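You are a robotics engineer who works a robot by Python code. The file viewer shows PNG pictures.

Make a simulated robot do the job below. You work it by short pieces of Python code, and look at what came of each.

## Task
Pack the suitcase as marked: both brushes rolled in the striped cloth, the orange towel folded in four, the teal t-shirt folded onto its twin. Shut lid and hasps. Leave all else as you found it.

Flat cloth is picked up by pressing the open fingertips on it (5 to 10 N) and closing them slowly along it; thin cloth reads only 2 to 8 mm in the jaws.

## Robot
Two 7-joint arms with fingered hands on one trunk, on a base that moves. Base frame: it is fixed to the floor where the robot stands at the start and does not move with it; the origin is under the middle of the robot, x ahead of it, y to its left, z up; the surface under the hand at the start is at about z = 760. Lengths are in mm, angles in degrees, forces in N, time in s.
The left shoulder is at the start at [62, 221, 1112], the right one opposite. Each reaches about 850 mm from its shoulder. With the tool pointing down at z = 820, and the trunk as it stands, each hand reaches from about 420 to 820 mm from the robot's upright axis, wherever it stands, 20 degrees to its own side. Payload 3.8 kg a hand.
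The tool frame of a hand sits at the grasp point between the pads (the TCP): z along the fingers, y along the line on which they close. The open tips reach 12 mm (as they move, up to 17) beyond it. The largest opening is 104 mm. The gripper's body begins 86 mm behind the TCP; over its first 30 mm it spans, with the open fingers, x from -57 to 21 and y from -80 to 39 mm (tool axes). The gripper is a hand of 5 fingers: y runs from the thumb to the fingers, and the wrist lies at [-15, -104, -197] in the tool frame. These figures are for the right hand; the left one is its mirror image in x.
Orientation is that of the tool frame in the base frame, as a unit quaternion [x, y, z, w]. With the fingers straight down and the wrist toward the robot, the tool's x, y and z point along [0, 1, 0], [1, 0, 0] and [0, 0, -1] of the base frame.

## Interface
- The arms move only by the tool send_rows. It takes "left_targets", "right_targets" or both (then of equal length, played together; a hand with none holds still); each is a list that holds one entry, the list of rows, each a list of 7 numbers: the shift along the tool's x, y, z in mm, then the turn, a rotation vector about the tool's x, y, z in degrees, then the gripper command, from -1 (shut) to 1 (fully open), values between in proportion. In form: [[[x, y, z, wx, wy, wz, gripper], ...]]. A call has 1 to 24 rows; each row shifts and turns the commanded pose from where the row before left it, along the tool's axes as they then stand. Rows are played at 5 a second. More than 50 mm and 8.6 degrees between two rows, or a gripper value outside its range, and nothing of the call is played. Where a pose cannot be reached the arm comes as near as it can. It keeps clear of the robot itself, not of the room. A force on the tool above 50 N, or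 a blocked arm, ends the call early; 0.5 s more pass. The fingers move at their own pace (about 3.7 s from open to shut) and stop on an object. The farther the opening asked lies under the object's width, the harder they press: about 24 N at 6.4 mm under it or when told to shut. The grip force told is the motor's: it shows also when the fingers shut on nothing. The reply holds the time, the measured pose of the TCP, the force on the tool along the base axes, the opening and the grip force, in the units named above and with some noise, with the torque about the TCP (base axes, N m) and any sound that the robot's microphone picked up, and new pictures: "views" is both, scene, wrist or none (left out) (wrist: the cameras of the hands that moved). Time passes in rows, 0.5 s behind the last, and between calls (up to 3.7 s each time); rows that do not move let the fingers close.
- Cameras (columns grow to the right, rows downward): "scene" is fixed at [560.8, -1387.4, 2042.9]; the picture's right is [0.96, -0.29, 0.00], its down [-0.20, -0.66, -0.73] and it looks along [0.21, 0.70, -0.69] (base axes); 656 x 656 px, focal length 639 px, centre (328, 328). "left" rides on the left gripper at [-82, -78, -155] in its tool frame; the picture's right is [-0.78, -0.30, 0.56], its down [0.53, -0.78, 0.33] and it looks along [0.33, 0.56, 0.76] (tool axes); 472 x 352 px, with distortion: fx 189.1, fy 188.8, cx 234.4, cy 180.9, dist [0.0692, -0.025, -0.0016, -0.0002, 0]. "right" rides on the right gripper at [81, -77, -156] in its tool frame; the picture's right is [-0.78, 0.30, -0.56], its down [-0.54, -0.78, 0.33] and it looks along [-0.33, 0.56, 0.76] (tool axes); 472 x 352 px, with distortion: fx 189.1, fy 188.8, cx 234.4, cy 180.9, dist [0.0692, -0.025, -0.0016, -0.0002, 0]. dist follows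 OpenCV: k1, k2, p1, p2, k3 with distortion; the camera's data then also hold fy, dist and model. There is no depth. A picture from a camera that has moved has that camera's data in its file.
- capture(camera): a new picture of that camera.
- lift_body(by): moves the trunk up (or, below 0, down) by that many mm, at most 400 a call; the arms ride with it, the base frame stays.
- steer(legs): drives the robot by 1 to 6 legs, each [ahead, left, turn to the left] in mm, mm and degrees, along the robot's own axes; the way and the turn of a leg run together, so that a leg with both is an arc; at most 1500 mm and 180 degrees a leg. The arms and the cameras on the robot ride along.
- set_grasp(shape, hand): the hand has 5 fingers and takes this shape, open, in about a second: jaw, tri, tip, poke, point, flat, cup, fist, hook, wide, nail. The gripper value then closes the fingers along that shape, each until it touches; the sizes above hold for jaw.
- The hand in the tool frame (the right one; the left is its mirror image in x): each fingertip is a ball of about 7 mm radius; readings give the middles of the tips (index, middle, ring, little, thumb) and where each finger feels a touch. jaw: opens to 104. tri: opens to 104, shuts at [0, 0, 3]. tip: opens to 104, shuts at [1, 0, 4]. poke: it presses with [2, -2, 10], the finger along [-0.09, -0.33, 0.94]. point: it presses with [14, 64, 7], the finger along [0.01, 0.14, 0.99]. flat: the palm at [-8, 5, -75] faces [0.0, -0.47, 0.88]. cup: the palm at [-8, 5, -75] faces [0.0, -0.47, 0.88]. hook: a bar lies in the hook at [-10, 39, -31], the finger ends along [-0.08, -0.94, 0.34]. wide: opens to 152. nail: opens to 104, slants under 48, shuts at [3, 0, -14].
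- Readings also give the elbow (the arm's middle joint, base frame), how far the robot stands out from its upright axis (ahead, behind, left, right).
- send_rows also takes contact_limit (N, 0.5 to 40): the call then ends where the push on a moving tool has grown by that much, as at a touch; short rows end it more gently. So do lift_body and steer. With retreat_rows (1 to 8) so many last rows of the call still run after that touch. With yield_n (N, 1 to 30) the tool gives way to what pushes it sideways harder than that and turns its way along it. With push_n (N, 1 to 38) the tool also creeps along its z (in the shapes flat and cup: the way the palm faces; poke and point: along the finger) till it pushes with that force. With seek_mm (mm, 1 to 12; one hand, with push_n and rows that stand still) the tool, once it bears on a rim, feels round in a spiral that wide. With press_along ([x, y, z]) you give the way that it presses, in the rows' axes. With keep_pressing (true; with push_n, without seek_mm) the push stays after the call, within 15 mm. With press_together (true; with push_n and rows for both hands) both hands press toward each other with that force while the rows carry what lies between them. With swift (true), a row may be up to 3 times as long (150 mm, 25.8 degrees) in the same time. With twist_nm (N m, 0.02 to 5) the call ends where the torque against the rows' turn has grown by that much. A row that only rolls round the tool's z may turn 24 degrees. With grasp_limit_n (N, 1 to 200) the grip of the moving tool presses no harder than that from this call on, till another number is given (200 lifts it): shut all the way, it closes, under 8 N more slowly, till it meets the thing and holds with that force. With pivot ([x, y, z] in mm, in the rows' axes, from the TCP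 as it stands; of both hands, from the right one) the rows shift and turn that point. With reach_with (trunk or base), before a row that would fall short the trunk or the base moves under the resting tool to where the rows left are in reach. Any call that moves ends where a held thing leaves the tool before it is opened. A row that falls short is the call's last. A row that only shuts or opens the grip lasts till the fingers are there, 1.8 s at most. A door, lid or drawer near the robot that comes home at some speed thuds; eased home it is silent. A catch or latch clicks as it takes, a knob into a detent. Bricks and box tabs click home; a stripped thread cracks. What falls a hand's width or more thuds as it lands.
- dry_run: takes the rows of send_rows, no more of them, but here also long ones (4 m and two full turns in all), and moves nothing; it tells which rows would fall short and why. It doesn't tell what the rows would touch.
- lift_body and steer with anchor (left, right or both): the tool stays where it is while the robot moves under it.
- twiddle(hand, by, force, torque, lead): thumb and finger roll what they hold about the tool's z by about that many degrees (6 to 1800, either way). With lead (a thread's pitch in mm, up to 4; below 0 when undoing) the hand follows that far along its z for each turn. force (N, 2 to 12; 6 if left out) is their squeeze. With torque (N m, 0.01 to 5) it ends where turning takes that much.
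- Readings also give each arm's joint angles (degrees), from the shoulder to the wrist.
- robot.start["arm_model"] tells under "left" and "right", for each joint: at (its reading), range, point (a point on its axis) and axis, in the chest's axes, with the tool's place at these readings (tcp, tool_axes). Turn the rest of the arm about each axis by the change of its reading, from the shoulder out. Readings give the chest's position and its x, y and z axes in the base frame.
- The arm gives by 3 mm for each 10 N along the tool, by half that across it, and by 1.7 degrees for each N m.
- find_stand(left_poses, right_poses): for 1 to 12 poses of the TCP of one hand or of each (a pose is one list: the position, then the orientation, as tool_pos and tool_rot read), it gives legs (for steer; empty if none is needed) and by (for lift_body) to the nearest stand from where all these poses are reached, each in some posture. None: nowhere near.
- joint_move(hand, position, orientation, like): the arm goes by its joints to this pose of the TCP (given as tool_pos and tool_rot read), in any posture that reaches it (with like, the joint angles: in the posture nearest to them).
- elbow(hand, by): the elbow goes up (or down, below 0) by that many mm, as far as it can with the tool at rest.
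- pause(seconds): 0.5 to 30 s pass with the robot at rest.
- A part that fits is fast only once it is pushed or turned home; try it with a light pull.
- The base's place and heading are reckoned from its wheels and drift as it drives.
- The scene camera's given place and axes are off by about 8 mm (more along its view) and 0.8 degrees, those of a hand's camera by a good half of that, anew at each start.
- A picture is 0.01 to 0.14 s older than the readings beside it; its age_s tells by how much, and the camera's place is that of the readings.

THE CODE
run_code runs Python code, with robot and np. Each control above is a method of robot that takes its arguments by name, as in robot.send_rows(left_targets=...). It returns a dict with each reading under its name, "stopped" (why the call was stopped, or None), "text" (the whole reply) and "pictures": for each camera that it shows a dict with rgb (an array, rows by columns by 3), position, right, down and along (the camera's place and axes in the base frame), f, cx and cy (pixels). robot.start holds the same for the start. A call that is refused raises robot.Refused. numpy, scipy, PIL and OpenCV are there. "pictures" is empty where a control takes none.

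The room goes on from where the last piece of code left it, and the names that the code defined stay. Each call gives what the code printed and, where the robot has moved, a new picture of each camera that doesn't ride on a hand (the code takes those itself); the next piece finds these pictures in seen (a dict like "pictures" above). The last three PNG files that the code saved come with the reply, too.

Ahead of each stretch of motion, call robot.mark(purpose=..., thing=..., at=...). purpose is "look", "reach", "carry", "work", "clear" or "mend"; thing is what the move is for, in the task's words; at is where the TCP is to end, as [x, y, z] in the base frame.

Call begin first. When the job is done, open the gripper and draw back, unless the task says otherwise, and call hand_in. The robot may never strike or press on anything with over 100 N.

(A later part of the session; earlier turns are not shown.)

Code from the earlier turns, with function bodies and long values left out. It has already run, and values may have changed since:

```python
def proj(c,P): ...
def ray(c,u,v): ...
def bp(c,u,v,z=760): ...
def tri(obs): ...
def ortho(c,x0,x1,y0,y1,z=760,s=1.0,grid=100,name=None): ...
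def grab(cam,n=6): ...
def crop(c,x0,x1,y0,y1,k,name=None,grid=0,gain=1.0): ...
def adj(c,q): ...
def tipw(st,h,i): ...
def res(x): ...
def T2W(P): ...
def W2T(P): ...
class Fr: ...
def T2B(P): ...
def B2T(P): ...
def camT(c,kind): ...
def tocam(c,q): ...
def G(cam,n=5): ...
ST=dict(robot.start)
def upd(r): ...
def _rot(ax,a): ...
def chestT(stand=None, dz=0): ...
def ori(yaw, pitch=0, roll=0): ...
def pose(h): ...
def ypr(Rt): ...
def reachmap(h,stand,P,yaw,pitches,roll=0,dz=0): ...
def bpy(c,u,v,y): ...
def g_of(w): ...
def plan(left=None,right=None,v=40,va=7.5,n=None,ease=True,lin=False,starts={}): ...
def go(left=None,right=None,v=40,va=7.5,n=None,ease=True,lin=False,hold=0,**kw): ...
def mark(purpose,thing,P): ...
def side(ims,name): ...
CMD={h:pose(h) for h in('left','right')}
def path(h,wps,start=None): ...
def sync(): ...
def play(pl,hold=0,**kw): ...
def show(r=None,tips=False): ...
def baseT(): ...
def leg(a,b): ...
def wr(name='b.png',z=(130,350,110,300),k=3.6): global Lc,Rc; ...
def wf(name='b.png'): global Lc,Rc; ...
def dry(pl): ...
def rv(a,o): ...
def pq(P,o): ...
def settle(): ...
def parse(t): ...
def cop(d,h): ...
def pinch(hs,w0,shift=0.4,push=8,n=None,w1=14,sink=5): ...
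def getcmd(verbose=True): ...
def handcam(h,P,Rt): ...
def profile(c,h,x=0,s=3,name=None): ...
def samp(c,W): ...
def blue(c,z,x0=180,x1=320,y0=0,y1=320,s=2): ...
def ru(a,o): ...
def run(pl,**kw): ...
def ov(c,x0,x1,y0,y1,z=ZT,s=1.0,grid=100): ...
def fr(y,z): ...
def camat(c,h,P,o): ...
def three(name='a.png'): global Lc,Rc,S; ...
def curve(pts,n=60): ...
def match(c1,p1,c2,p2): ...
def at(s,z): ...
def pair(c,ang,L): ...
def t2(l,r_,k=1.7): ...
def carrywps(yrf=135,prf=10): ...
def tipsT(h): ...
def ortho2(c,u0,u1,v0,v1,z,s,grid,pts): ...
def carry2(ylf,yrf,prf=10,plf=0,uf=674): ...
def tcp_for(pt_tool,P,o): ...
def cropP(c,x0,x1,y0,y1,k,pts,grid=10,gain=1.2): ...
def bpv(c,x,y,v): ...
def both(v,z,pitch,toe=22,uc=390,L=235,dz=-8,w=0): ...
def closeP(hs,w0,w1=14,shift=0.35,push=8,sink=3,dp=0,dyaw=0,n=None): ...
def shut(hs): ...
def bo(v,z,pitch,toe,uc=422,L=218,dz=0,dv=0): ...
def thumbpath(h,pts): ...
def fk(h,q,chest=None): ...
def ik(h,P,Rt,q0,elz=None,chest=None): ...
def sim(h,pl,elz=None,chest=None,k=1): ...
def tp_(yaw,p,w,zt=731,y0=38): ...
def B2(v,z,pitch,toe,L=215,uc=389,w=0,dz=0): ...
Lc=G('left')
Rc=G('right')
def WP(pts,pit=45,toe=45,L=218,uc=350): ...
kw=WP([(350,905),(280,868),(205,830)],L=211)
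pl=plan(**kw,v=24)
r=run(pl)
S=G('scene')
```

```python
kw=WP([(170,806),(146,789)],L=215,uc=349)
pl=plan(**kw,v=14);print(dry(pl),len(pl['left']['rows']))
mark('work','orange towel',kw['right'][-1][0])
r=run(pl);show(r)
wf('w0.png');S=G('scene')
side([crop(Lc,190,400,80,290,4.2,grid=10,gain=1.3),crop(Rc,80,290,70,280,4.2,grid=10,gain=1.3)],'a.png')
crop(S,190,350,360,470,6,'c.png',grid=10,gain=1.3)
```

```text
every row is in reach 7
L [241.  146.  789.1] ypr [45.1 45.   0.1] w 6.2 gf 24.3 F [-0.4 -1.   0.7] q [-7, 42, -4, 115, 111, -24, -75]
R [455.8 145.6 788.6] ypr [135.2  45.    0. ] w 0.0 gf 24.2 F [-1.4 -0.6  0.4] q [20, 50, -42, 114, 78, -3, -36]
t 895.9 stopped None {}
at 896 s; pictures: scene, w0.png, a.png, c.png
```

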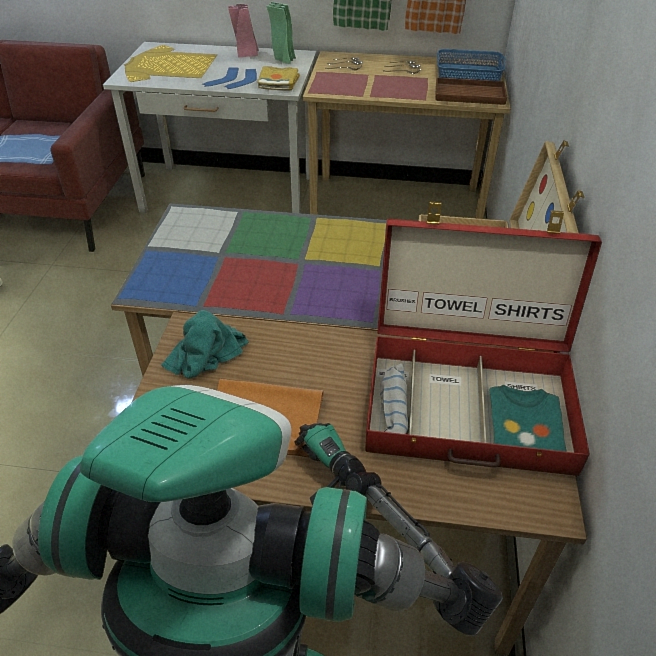

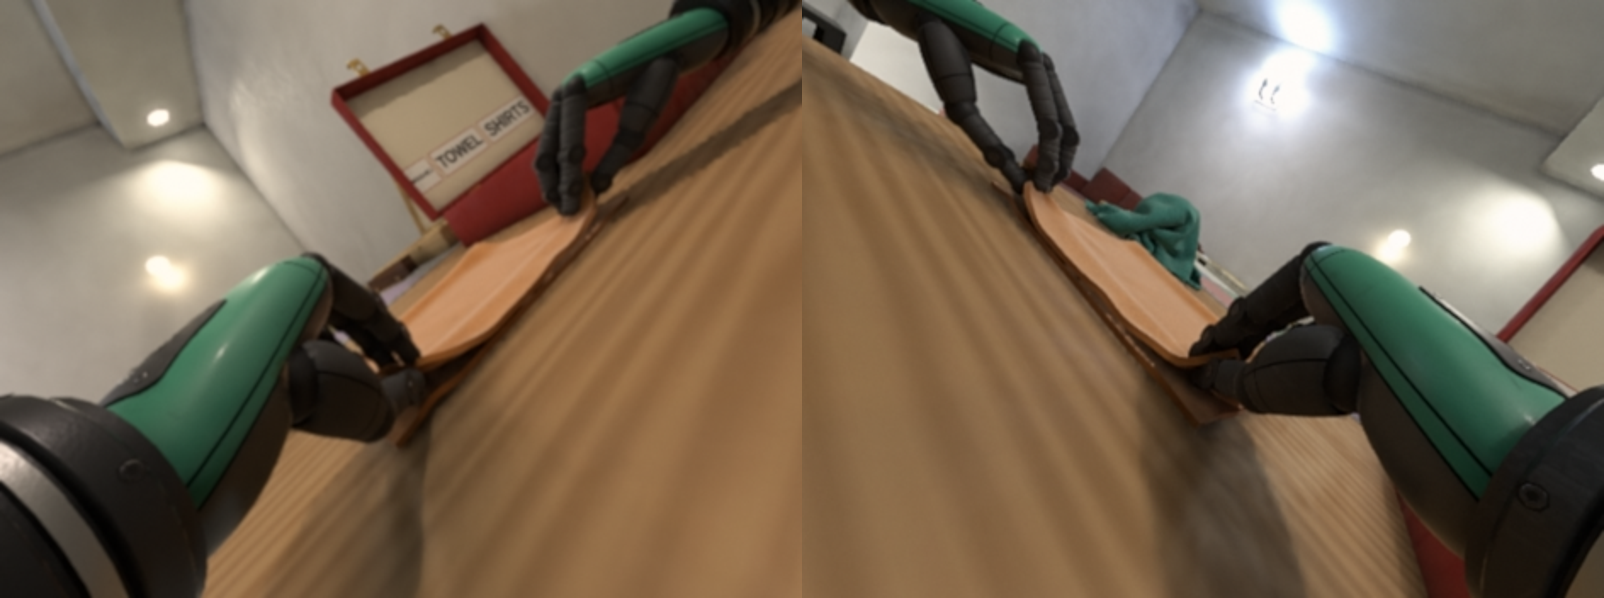

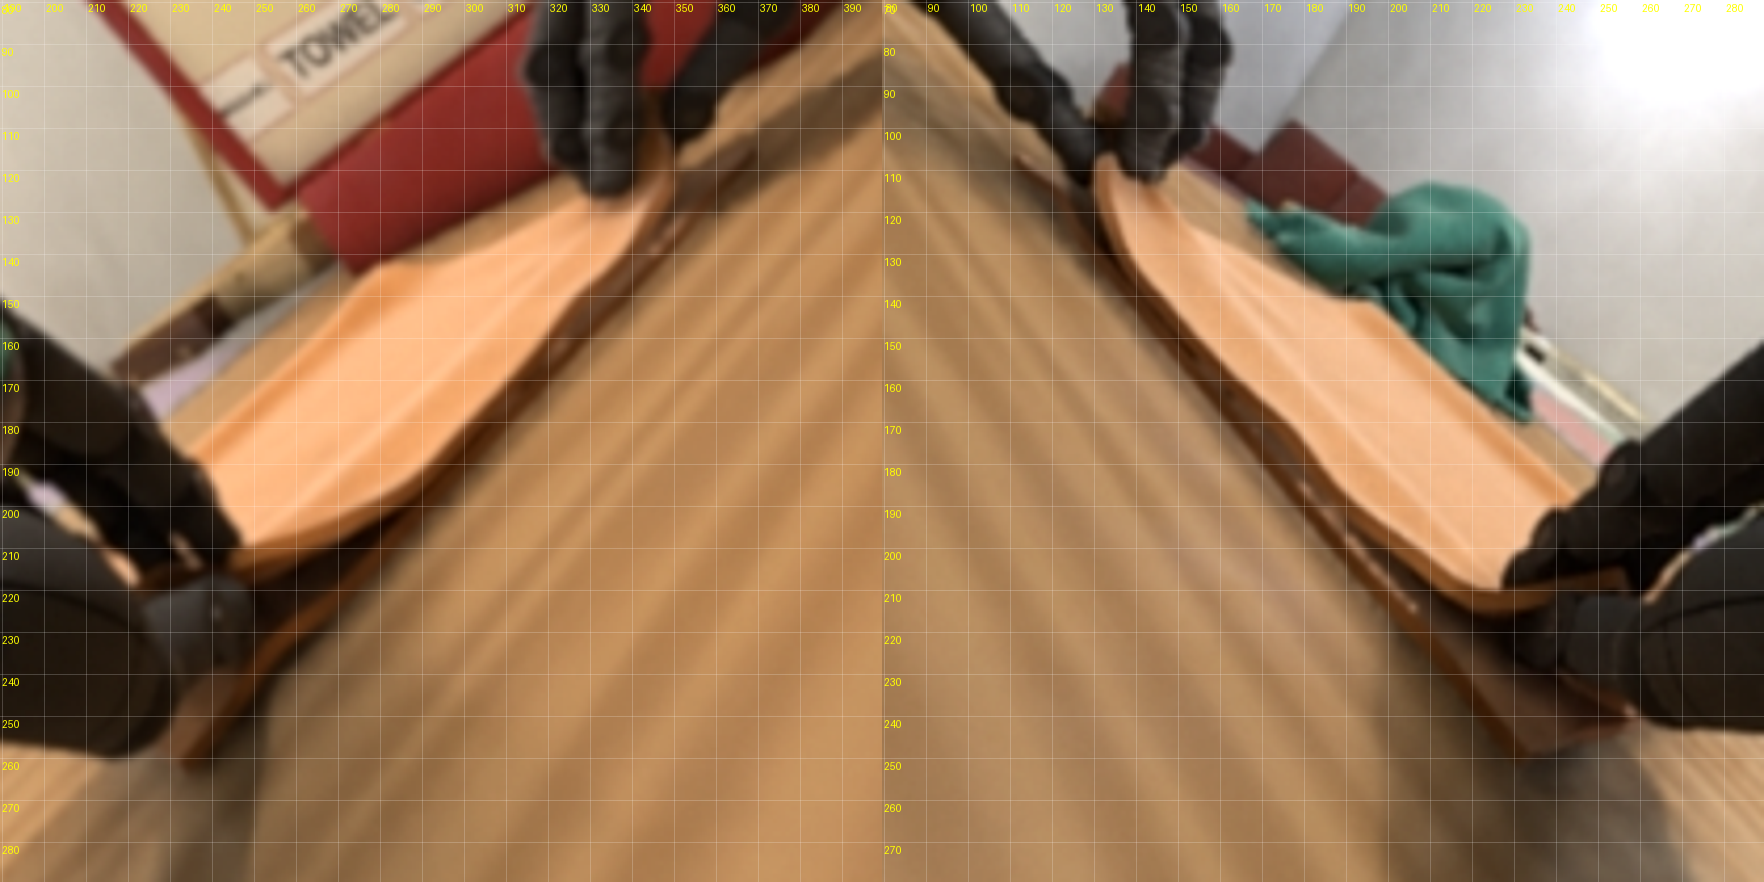

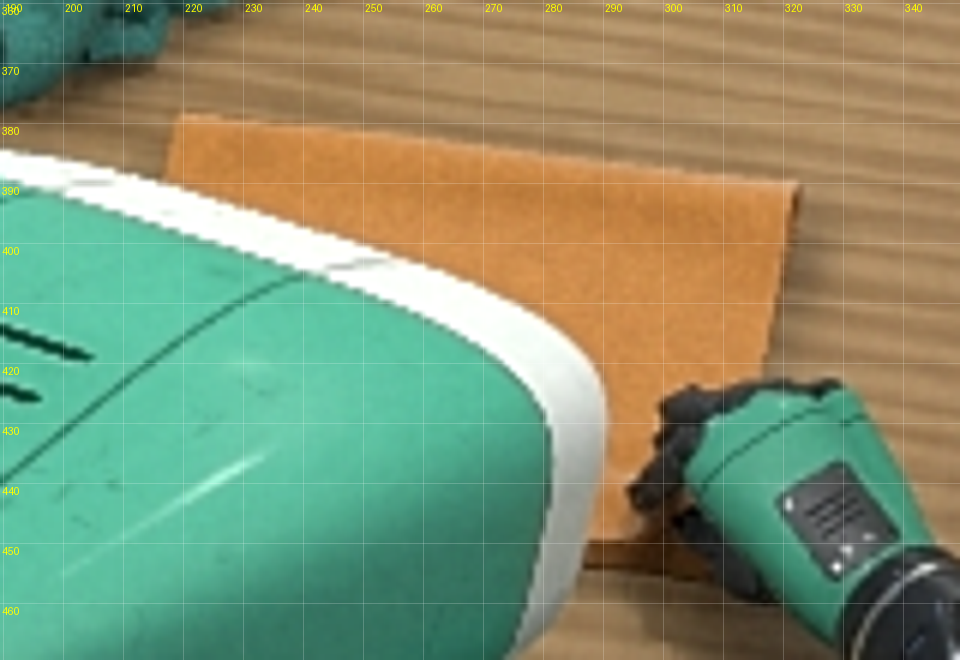

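```python
print('lower L', tri([(Lc,234,261),(Rc,111,106)]),'lower R', tri([(Lc,369,116),(Rc,233,249)]))
print('fold back', bp(S,218.5+3,378.5-3,778),bp(S,322.5+3,389.5-3,778))
print([ (j['range']) for j in robot.start['arm_model']['left']['joints']] if 'joints' in robot.start['arm_model']['left'] else robot.start['arm_model']['left'])
for vl,vr in((175,295),(295,175)):
  for roll in (0,15):
    pl=plan(left=[((200,120,830),(40,40),40),((300,vl,850),(10,15,roll/2),60),((347,vl,785),(0,0,roll),76)],right=[((497,120,830),(140,40),40),((400,vr,850),(170,15,-roll/2),60),((347,vr,785),(180,0,-roll),76)])
    print(vl,vr,roll,dry(pl)); print(pl['left']['R'][-1].apply([0,0,1]),pl['right']['R'][-1].apply([0,0,1]))
```

```text
lower L (array([211.2, 133.6, 771.4]), [4.9141143755162675, 4.914114375516154]) lower R (array([481.5, 125.6, 766.9]), [2.9780426363750325, 2.9780426363748917])
fold back [215.9 345.7 778. ] [497.  344.7 778. ]
{'at': [85.18, 29.16, -66.21, 110.12, 46.22, -97.62, 68.04], 'range': [[-66.0, 170.0], [-23.0, 147.0], [-147.0, 147.0], [2.0, 144.0], [-164.0, 164.0], [-115.0, 115.0], [-172.0, 172.0]], 'point': [[39.7, 152.2, 0.2], [39.7, 221.2, 0.2], [115.9, 263.9, -6.2], [307.9, 339.8, -10.4], [352.7, 248.9, 29.9], [386.0, 44.2, 111.9], [426.7, 43.9, 74.8]], 'axis': [[0.0, -1.0, 0.0001], [0.0838, 0.0001, 0.9965], [-0.8702, -0.4873, 0.0732], [0.1192, -0.3523, -0.9282], [-0.1497, 0.9179, -0.3676], [-0.6261, -0.3757, -0.6832], [-0.7387, 0.0051, 0.6741]], 'slides': [False, False, False, False, False, False, False], 'tcp': [525.0, 28.0, -62.7], 'tool_axes': [[0.0025, 1.0, -0.0048], [0.9829, -0.0016, 0.1843], [0.1843, -0.0052, -0.9829]]}
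175 295 0 right hand would fall short: row 12 (row 12: the arm is stretched; short by 16.0 mm and 3.0 degrees; the last pose is in reach with the trunk moved by -150.0 mm; with reach_with the robot looks for a place from which the rows are in reach)
[-0. -0. -1.] [ 0. -0. -1.]
175 295 15 every row is in reach
[ 0.   0.3 -1. ] [ 0.   0.3 -1. ]
295 175 0 every row is in reach
[-0. -0. -1.] [ 0. -0. -1.]
295 175 15 every row is in reach
[ 0.   0.3 -1. ] [ 0.   0.3 -1. ]
at 896 s; pictures: scene
```

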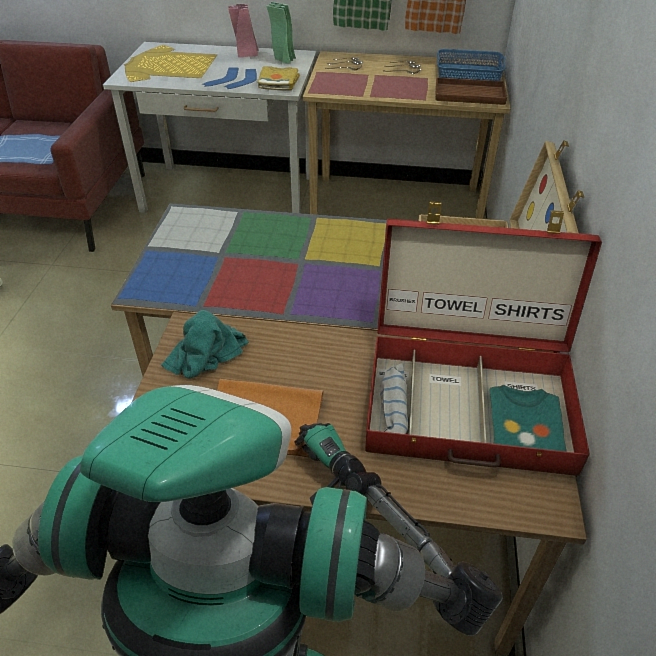

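```python
oL=(45,45);oR=(135,45)
WL=thumbpath('left',[((234,140,783),oL,14),((214,128,784),oL,28),((192,116,792),(43,43),42)])+[((215,140,860),(35,30),60)]
WR=thumbpath('right',[((461,140,783),oR,14),((481,125,784),oR,28),((503,112,792),(137,43),42)])+[((480,135,860),(145,30),60)]
pl=plan(left=WL,right=WR,v=9,n=None);
pl1=plan(left=WL[:3],right=WR[:3],n=8,ease=False)
mark('clear','orange towel',WR[-1][0])
r=run(pl1);r=run(plan(left=WL[3:],right=WR[3:],n=4));show(r)
wf('w0.png');S=G('scene')
side([ortho(Lc,170,530,80,390,z=772,s=2.4,grid=20),ortho(Rc,170,530,80,390,z=772,s=2.4,grid=20)],'a.png')
crop(S,190,350,360,470,6,'c.png',grid=10,gain=1.3)
```

```text
L [214.8 139.  860. ] ypr [35.1 29.8 -0.1] w 58.9 gf 0.0 F [-0.9 -0.9  0.6] q [3, 71, -5, 121, 110, -30, -48]
R [480.2 135.3 859.6] ypr [145.   29.8   0.2] w 59.2 gf 0.1 F [-0.7 -0.8 -1. ] q [41, 63, -46, 122, 81, -26, -19]
t 899.2 stopped None {}
at 899 s; pictures: scene, w0.png, a.png, c.png
```

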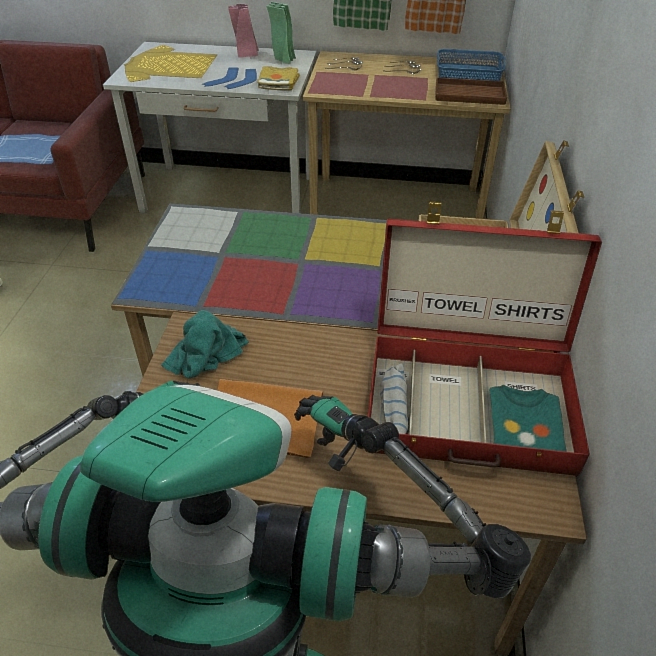

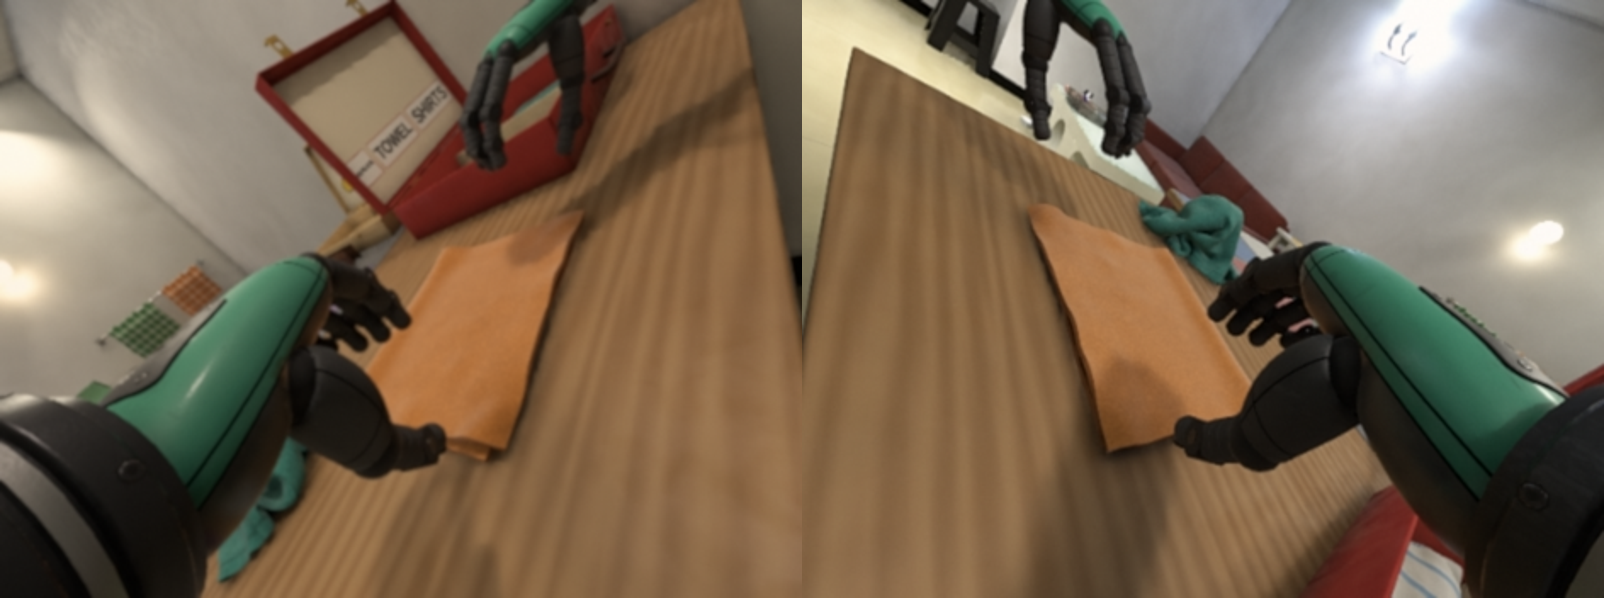

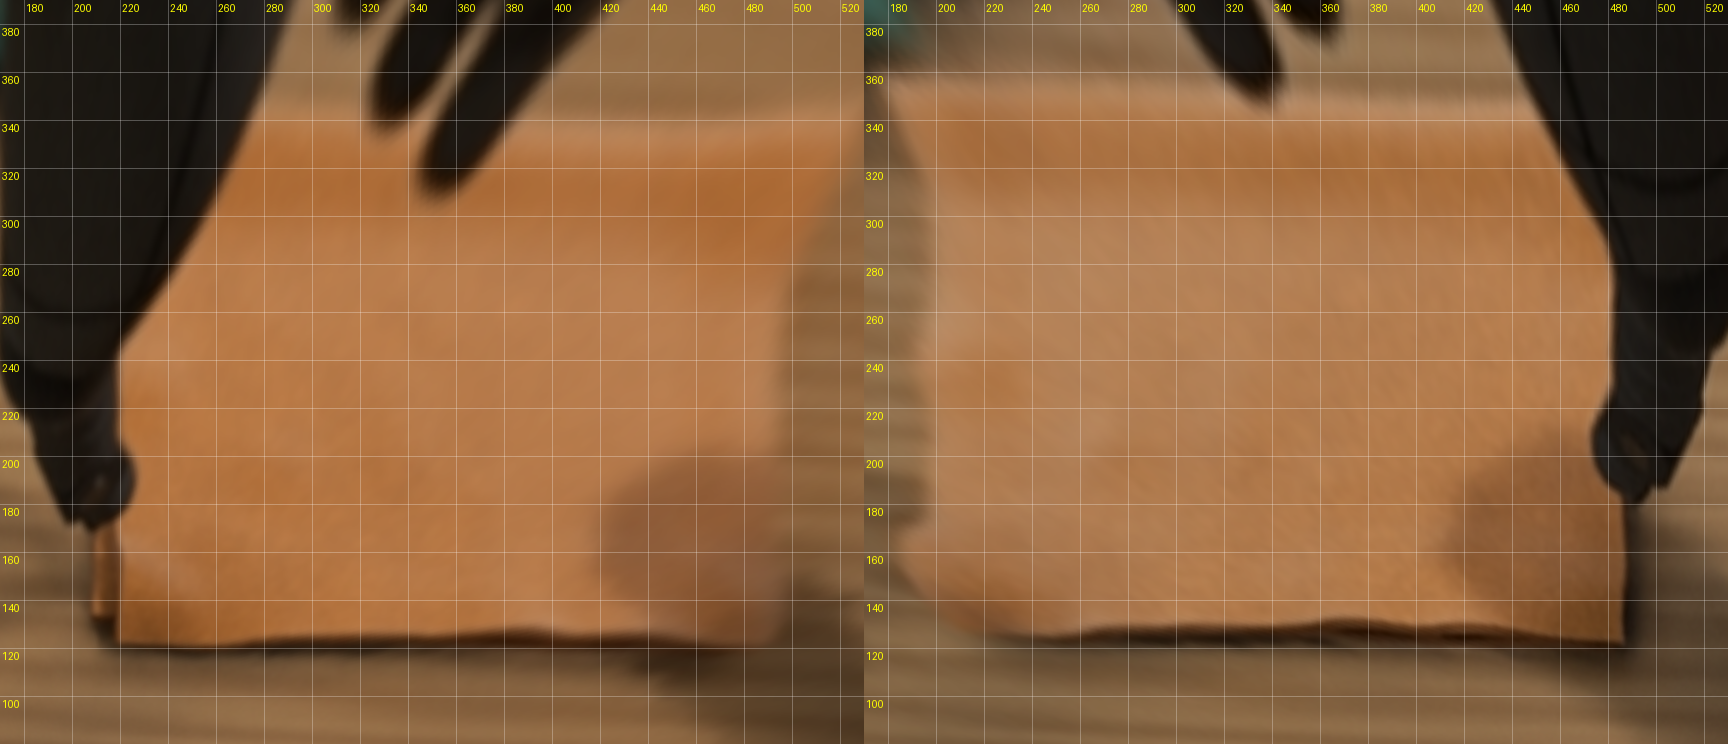

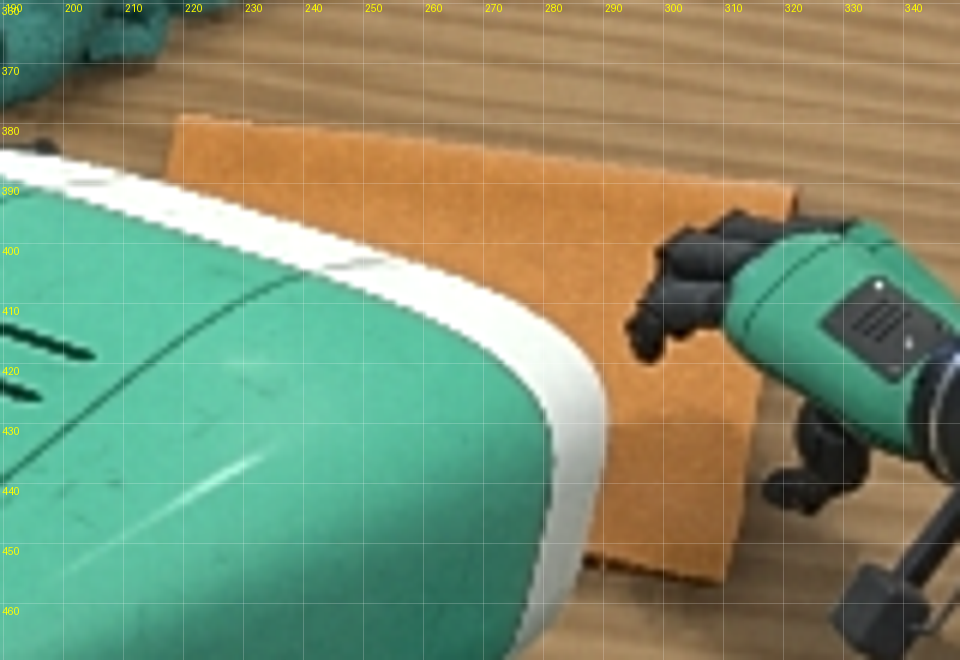

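```python
WL=[((290,152,850),(15,12,3),72),((351,160,812),(0,0,6),78)]
WR=[((420,250,860),(165,12,-6),72),((351,284,812),(180,0,-12),78)]
pl=plan(left=WL,right=WR,v=30);print(dry(pl))
mark('reach','orange towel',(351,284,785))
r=run(pl);show(r);print(tipsT('left'),tipsT('right'))
wf('w0.png');S=G('scene')
tl=tipsT('left');tr=tipsT('right')
side([ortho(Lc,170,530,80,390,z=772,s=2.4,grid=20),ortho(Rc,170,530,80,390,z=772,s=2.4,grid=20)],'a.png')
```

```text
every row is in reach
L [350.4 160.  812.4] ypr [ 0.1 -0.2  5.9] w 79.0 gf 0.0 F [-0.6 -0.5  0.4] q [56, 36, -49, 100, 77, -73, -44]
R [351.2 283.9 812. ] ypr [-179.9   -0.1  -11.8] w 77.2 gf 0.0 F [-0.4 -0.4 -0.1] q [78, 8, -64, 55, 83, -64, -61]
t 901.5 stopped None {}
[[394.9 154.7 808. ]
 [396.9 171.1 809.2]
 [395.6 187.9 813.8]
 [396.  200.2 830.5]
 [303.4 160.2 809.6]] [[305.6 279.6 807.9]
 [304.6 295.9 810.6]
 [305.5 311.7 816.7]
 [303.8 323.7 834.3]
 [398.4 284.6 809.5]]
at 901 s; pictures: scene, w0.png, a.png
```

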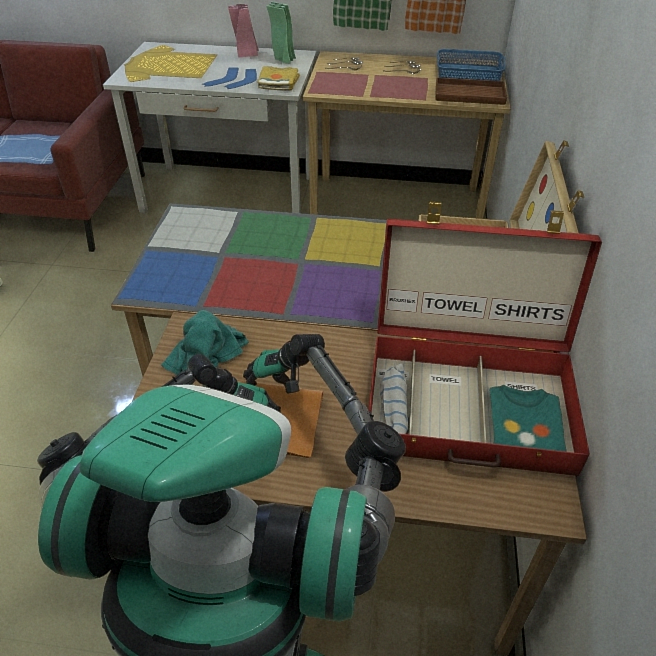

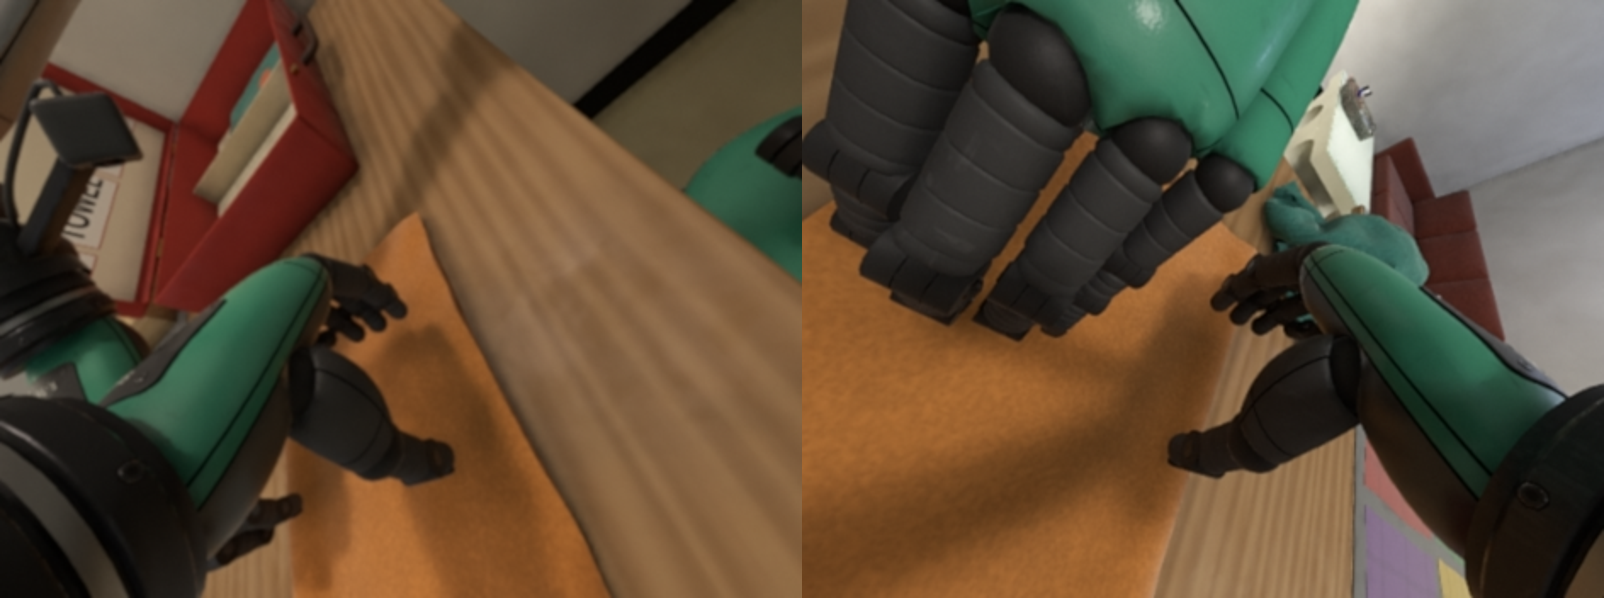

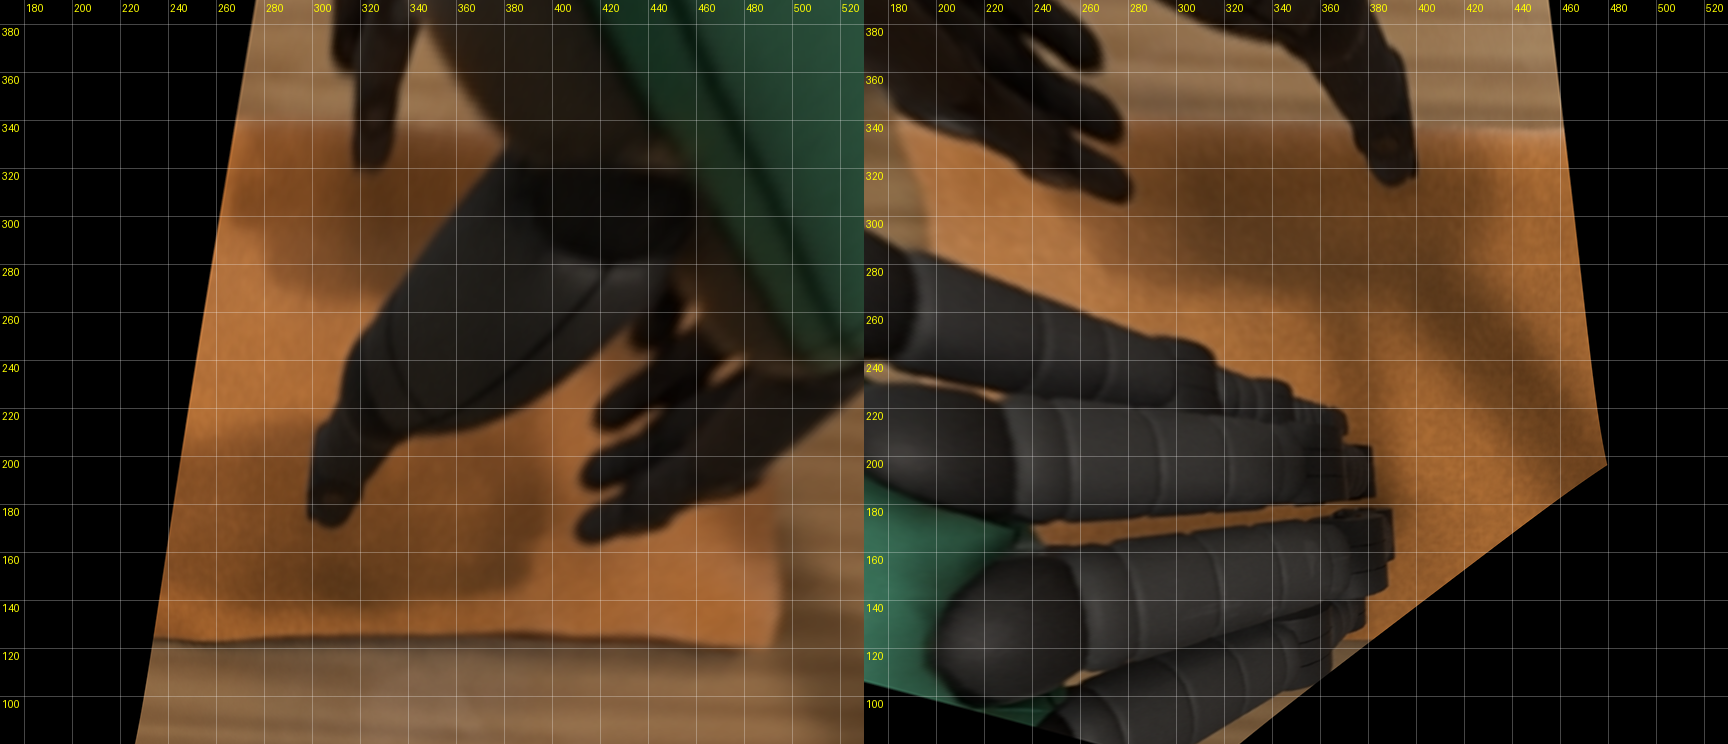

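```python
r=go(left=[((351,161,788),(0,1,4),78)],right=[((351,282,790),(180,1,-10),78)],n=3)
r=go(left=[(None,None,78)],right=[(None,None,78)],n=7,push_n=6);show(r)
print([cop(ST,h) for h in('left','right')]);print(tipsT('left'),tipsT('right'))
print({k:v for k,v in ST.items() if 'touch' in k})
wf('w0.png')
```

```text
L [350.8 160.9 780.6] ypr [0.2 1.2 4. ] w 73.8 gf 0.0 F [-1.2  0.2  4. ] q [54, 35, -49, 96, 78, -71, -47]
R [350.5 284.1 779.7] ypr [179.9   1.   -9.9] w 76.9 gf 0.0 F [ 0.3 -2.4  5.8] q [76, 5, -62, 48, 84, -63, -66]
t 904.6 stopped None {'left_mean force': [-0.93, 0.31, 2.83], 'right_mean force': [-0.53, -0.84, 2.42]}
[(array([ 0.5, -1.1, -4. ]), array([21.1,  3.5])), (array([ 1.3, -0.2, -6.1]), array([ -9.7, -24.6]))]
[[396.3 155.5 777.7]
 [397.3 171.7 779.6]
 [395.9 188.8 782.2]
 [398.3 202.6 798.8]
 [304.5 160.9 776.9]] [[304.1 279.2 775.6]
 [304.6 294.5 778.8]
 [304.8 312.1 784.4]
 [303.8 323.9 801.4]
 [398.6 285.  775.7]]
{'left_touch': [None, None, None, None, [-5.0, -26.8, 12.6]], 'right_touch': [None, None, None, None, [3.7, -25.2, 12.5]]}
at 905 s; pictures: scene, w0.png
```

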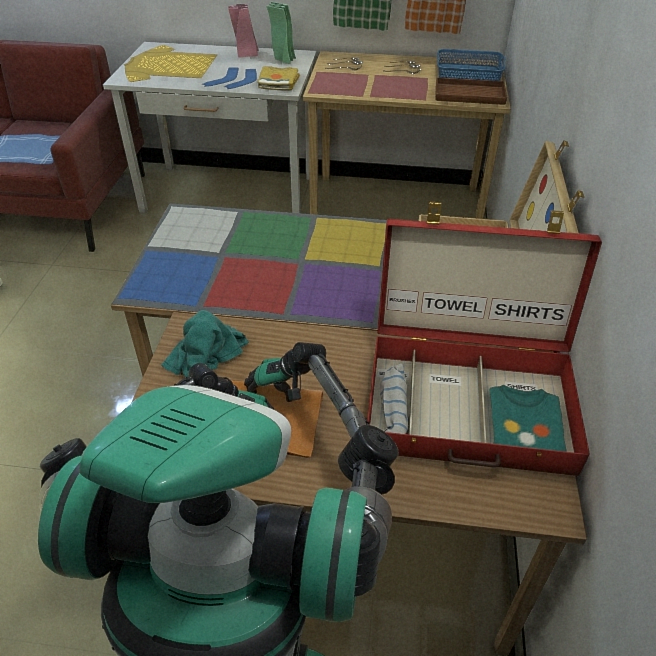

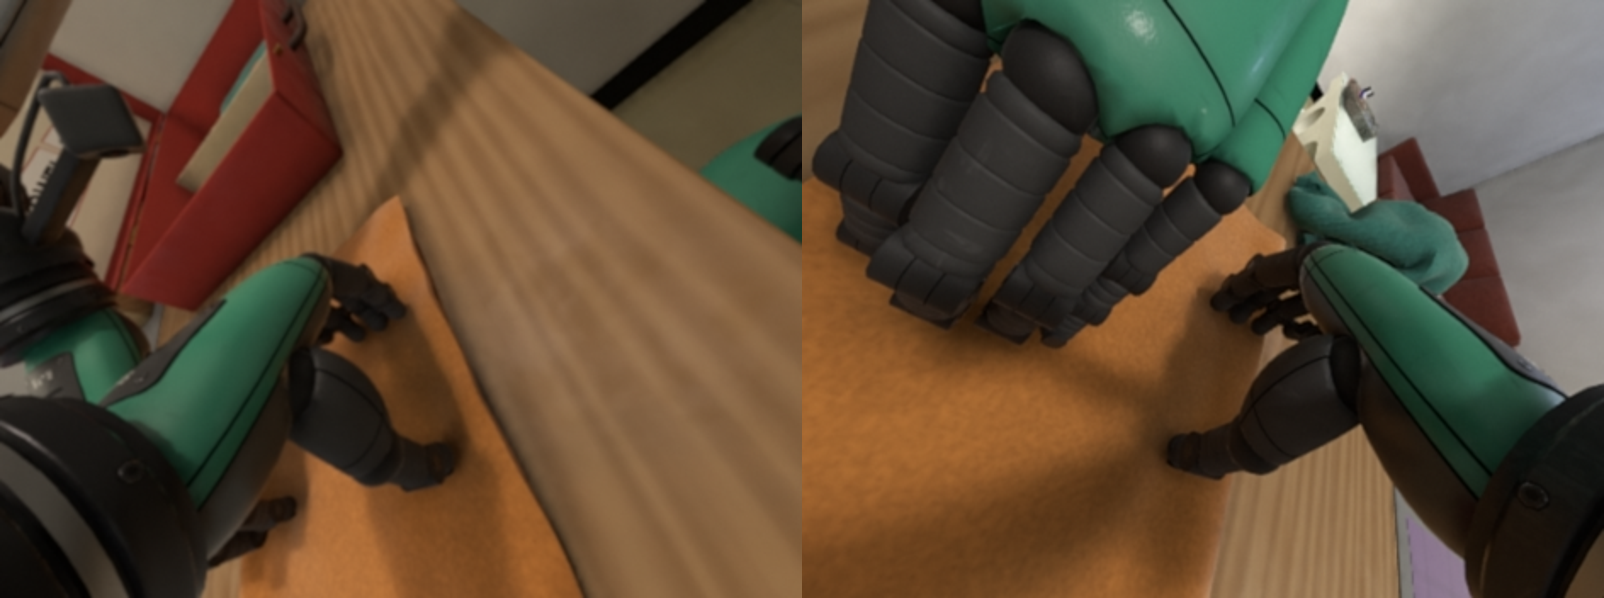

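```python
mark('work','orange towel',(351,282,780))
PL,_=CMD['left'];PR,_=CMD['right']
r=go(left=[((351,161,PL[2]-2),(0,1,4),46)],right=[((351,283,PR[2]-2),(180,0,-10),46)],n=9,ease=False,push_n=6);show(r)
print([cop(ST,h) for h in('left','right')]);print(tipsT('left'),tipsT('right'))
wf('w0.png')
```

```text
L [351.  161.1 779.5] ypr [-0.2  0.9  4.1] w 33.8 gf 7.5 F [0.3 0.3 3.7] q [54, 35, -49, 96, 78, -71, -48]
R [349.7 282.  779. ] ypr [-179.9    0.4  -10. ] w 29.1 gf 4.8 F [-2.8 -1.2  5.5] q [76, 6, -63, 49, 84, -63, -65]
t 906.9 stopped None {}
[(array([ 0.6,  0.3, -3.7]), array([26.8, 27. ])), (array([ 0.2,  2.8, -5.6]), array([-5.1, -8.8]))]
[[371.3 156.3 777.7]
 [375.3 172.4 777.4]
 [375.2 189.  782.1]
 [376.9 202.8 794.7]
 [341.5 159.7 779.7]] [[330.6 276.9 775.3]
 [329.1 293.1 779.5]
 [329.4 308.9 783.3]
 [329.  321.5 799.9]
 [359.6 280.1 778.9]]
at 908 s; pictures: scene, w0.png
```

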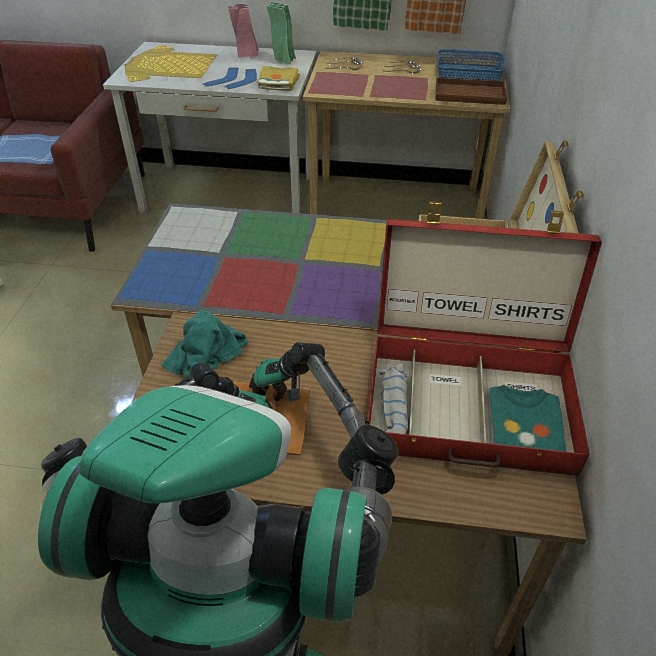

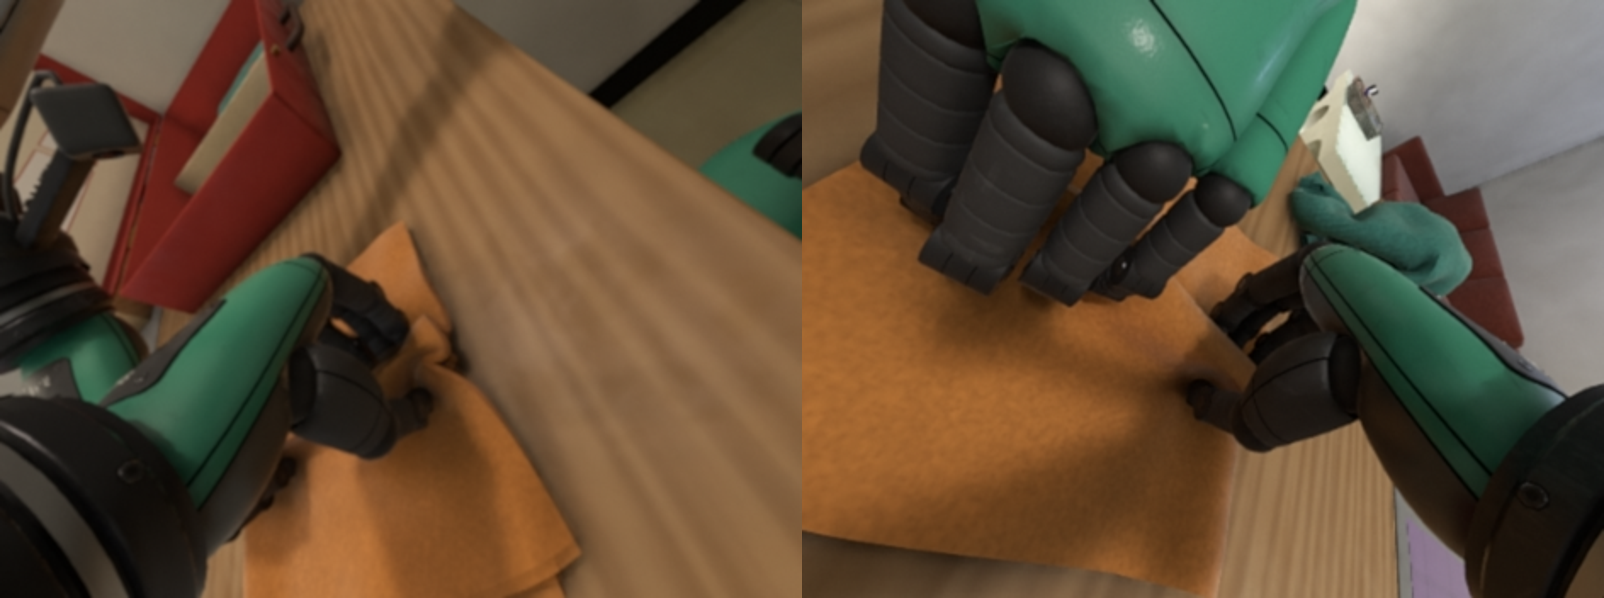

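```python
S=G('scene')
side([crop(Lc,180,360,120,352,4.4,grid=10,gain=1.5),crop(Rc,130,330,100,332,4.4,grid=10,gain=1.7)],'a.png')
side([ortho(Lc,170,530,80,390,z=776,s=2.4,grid=20),ortho(Rc,170,530,80,390,z=776,s=2.4,grid=20)],'b.png')
crop(S,190,350,350,470,6,'c.png',grid=10,gain=1.3)
```

```text
at 908 s; pictures: a.png, b.png, c.png
```

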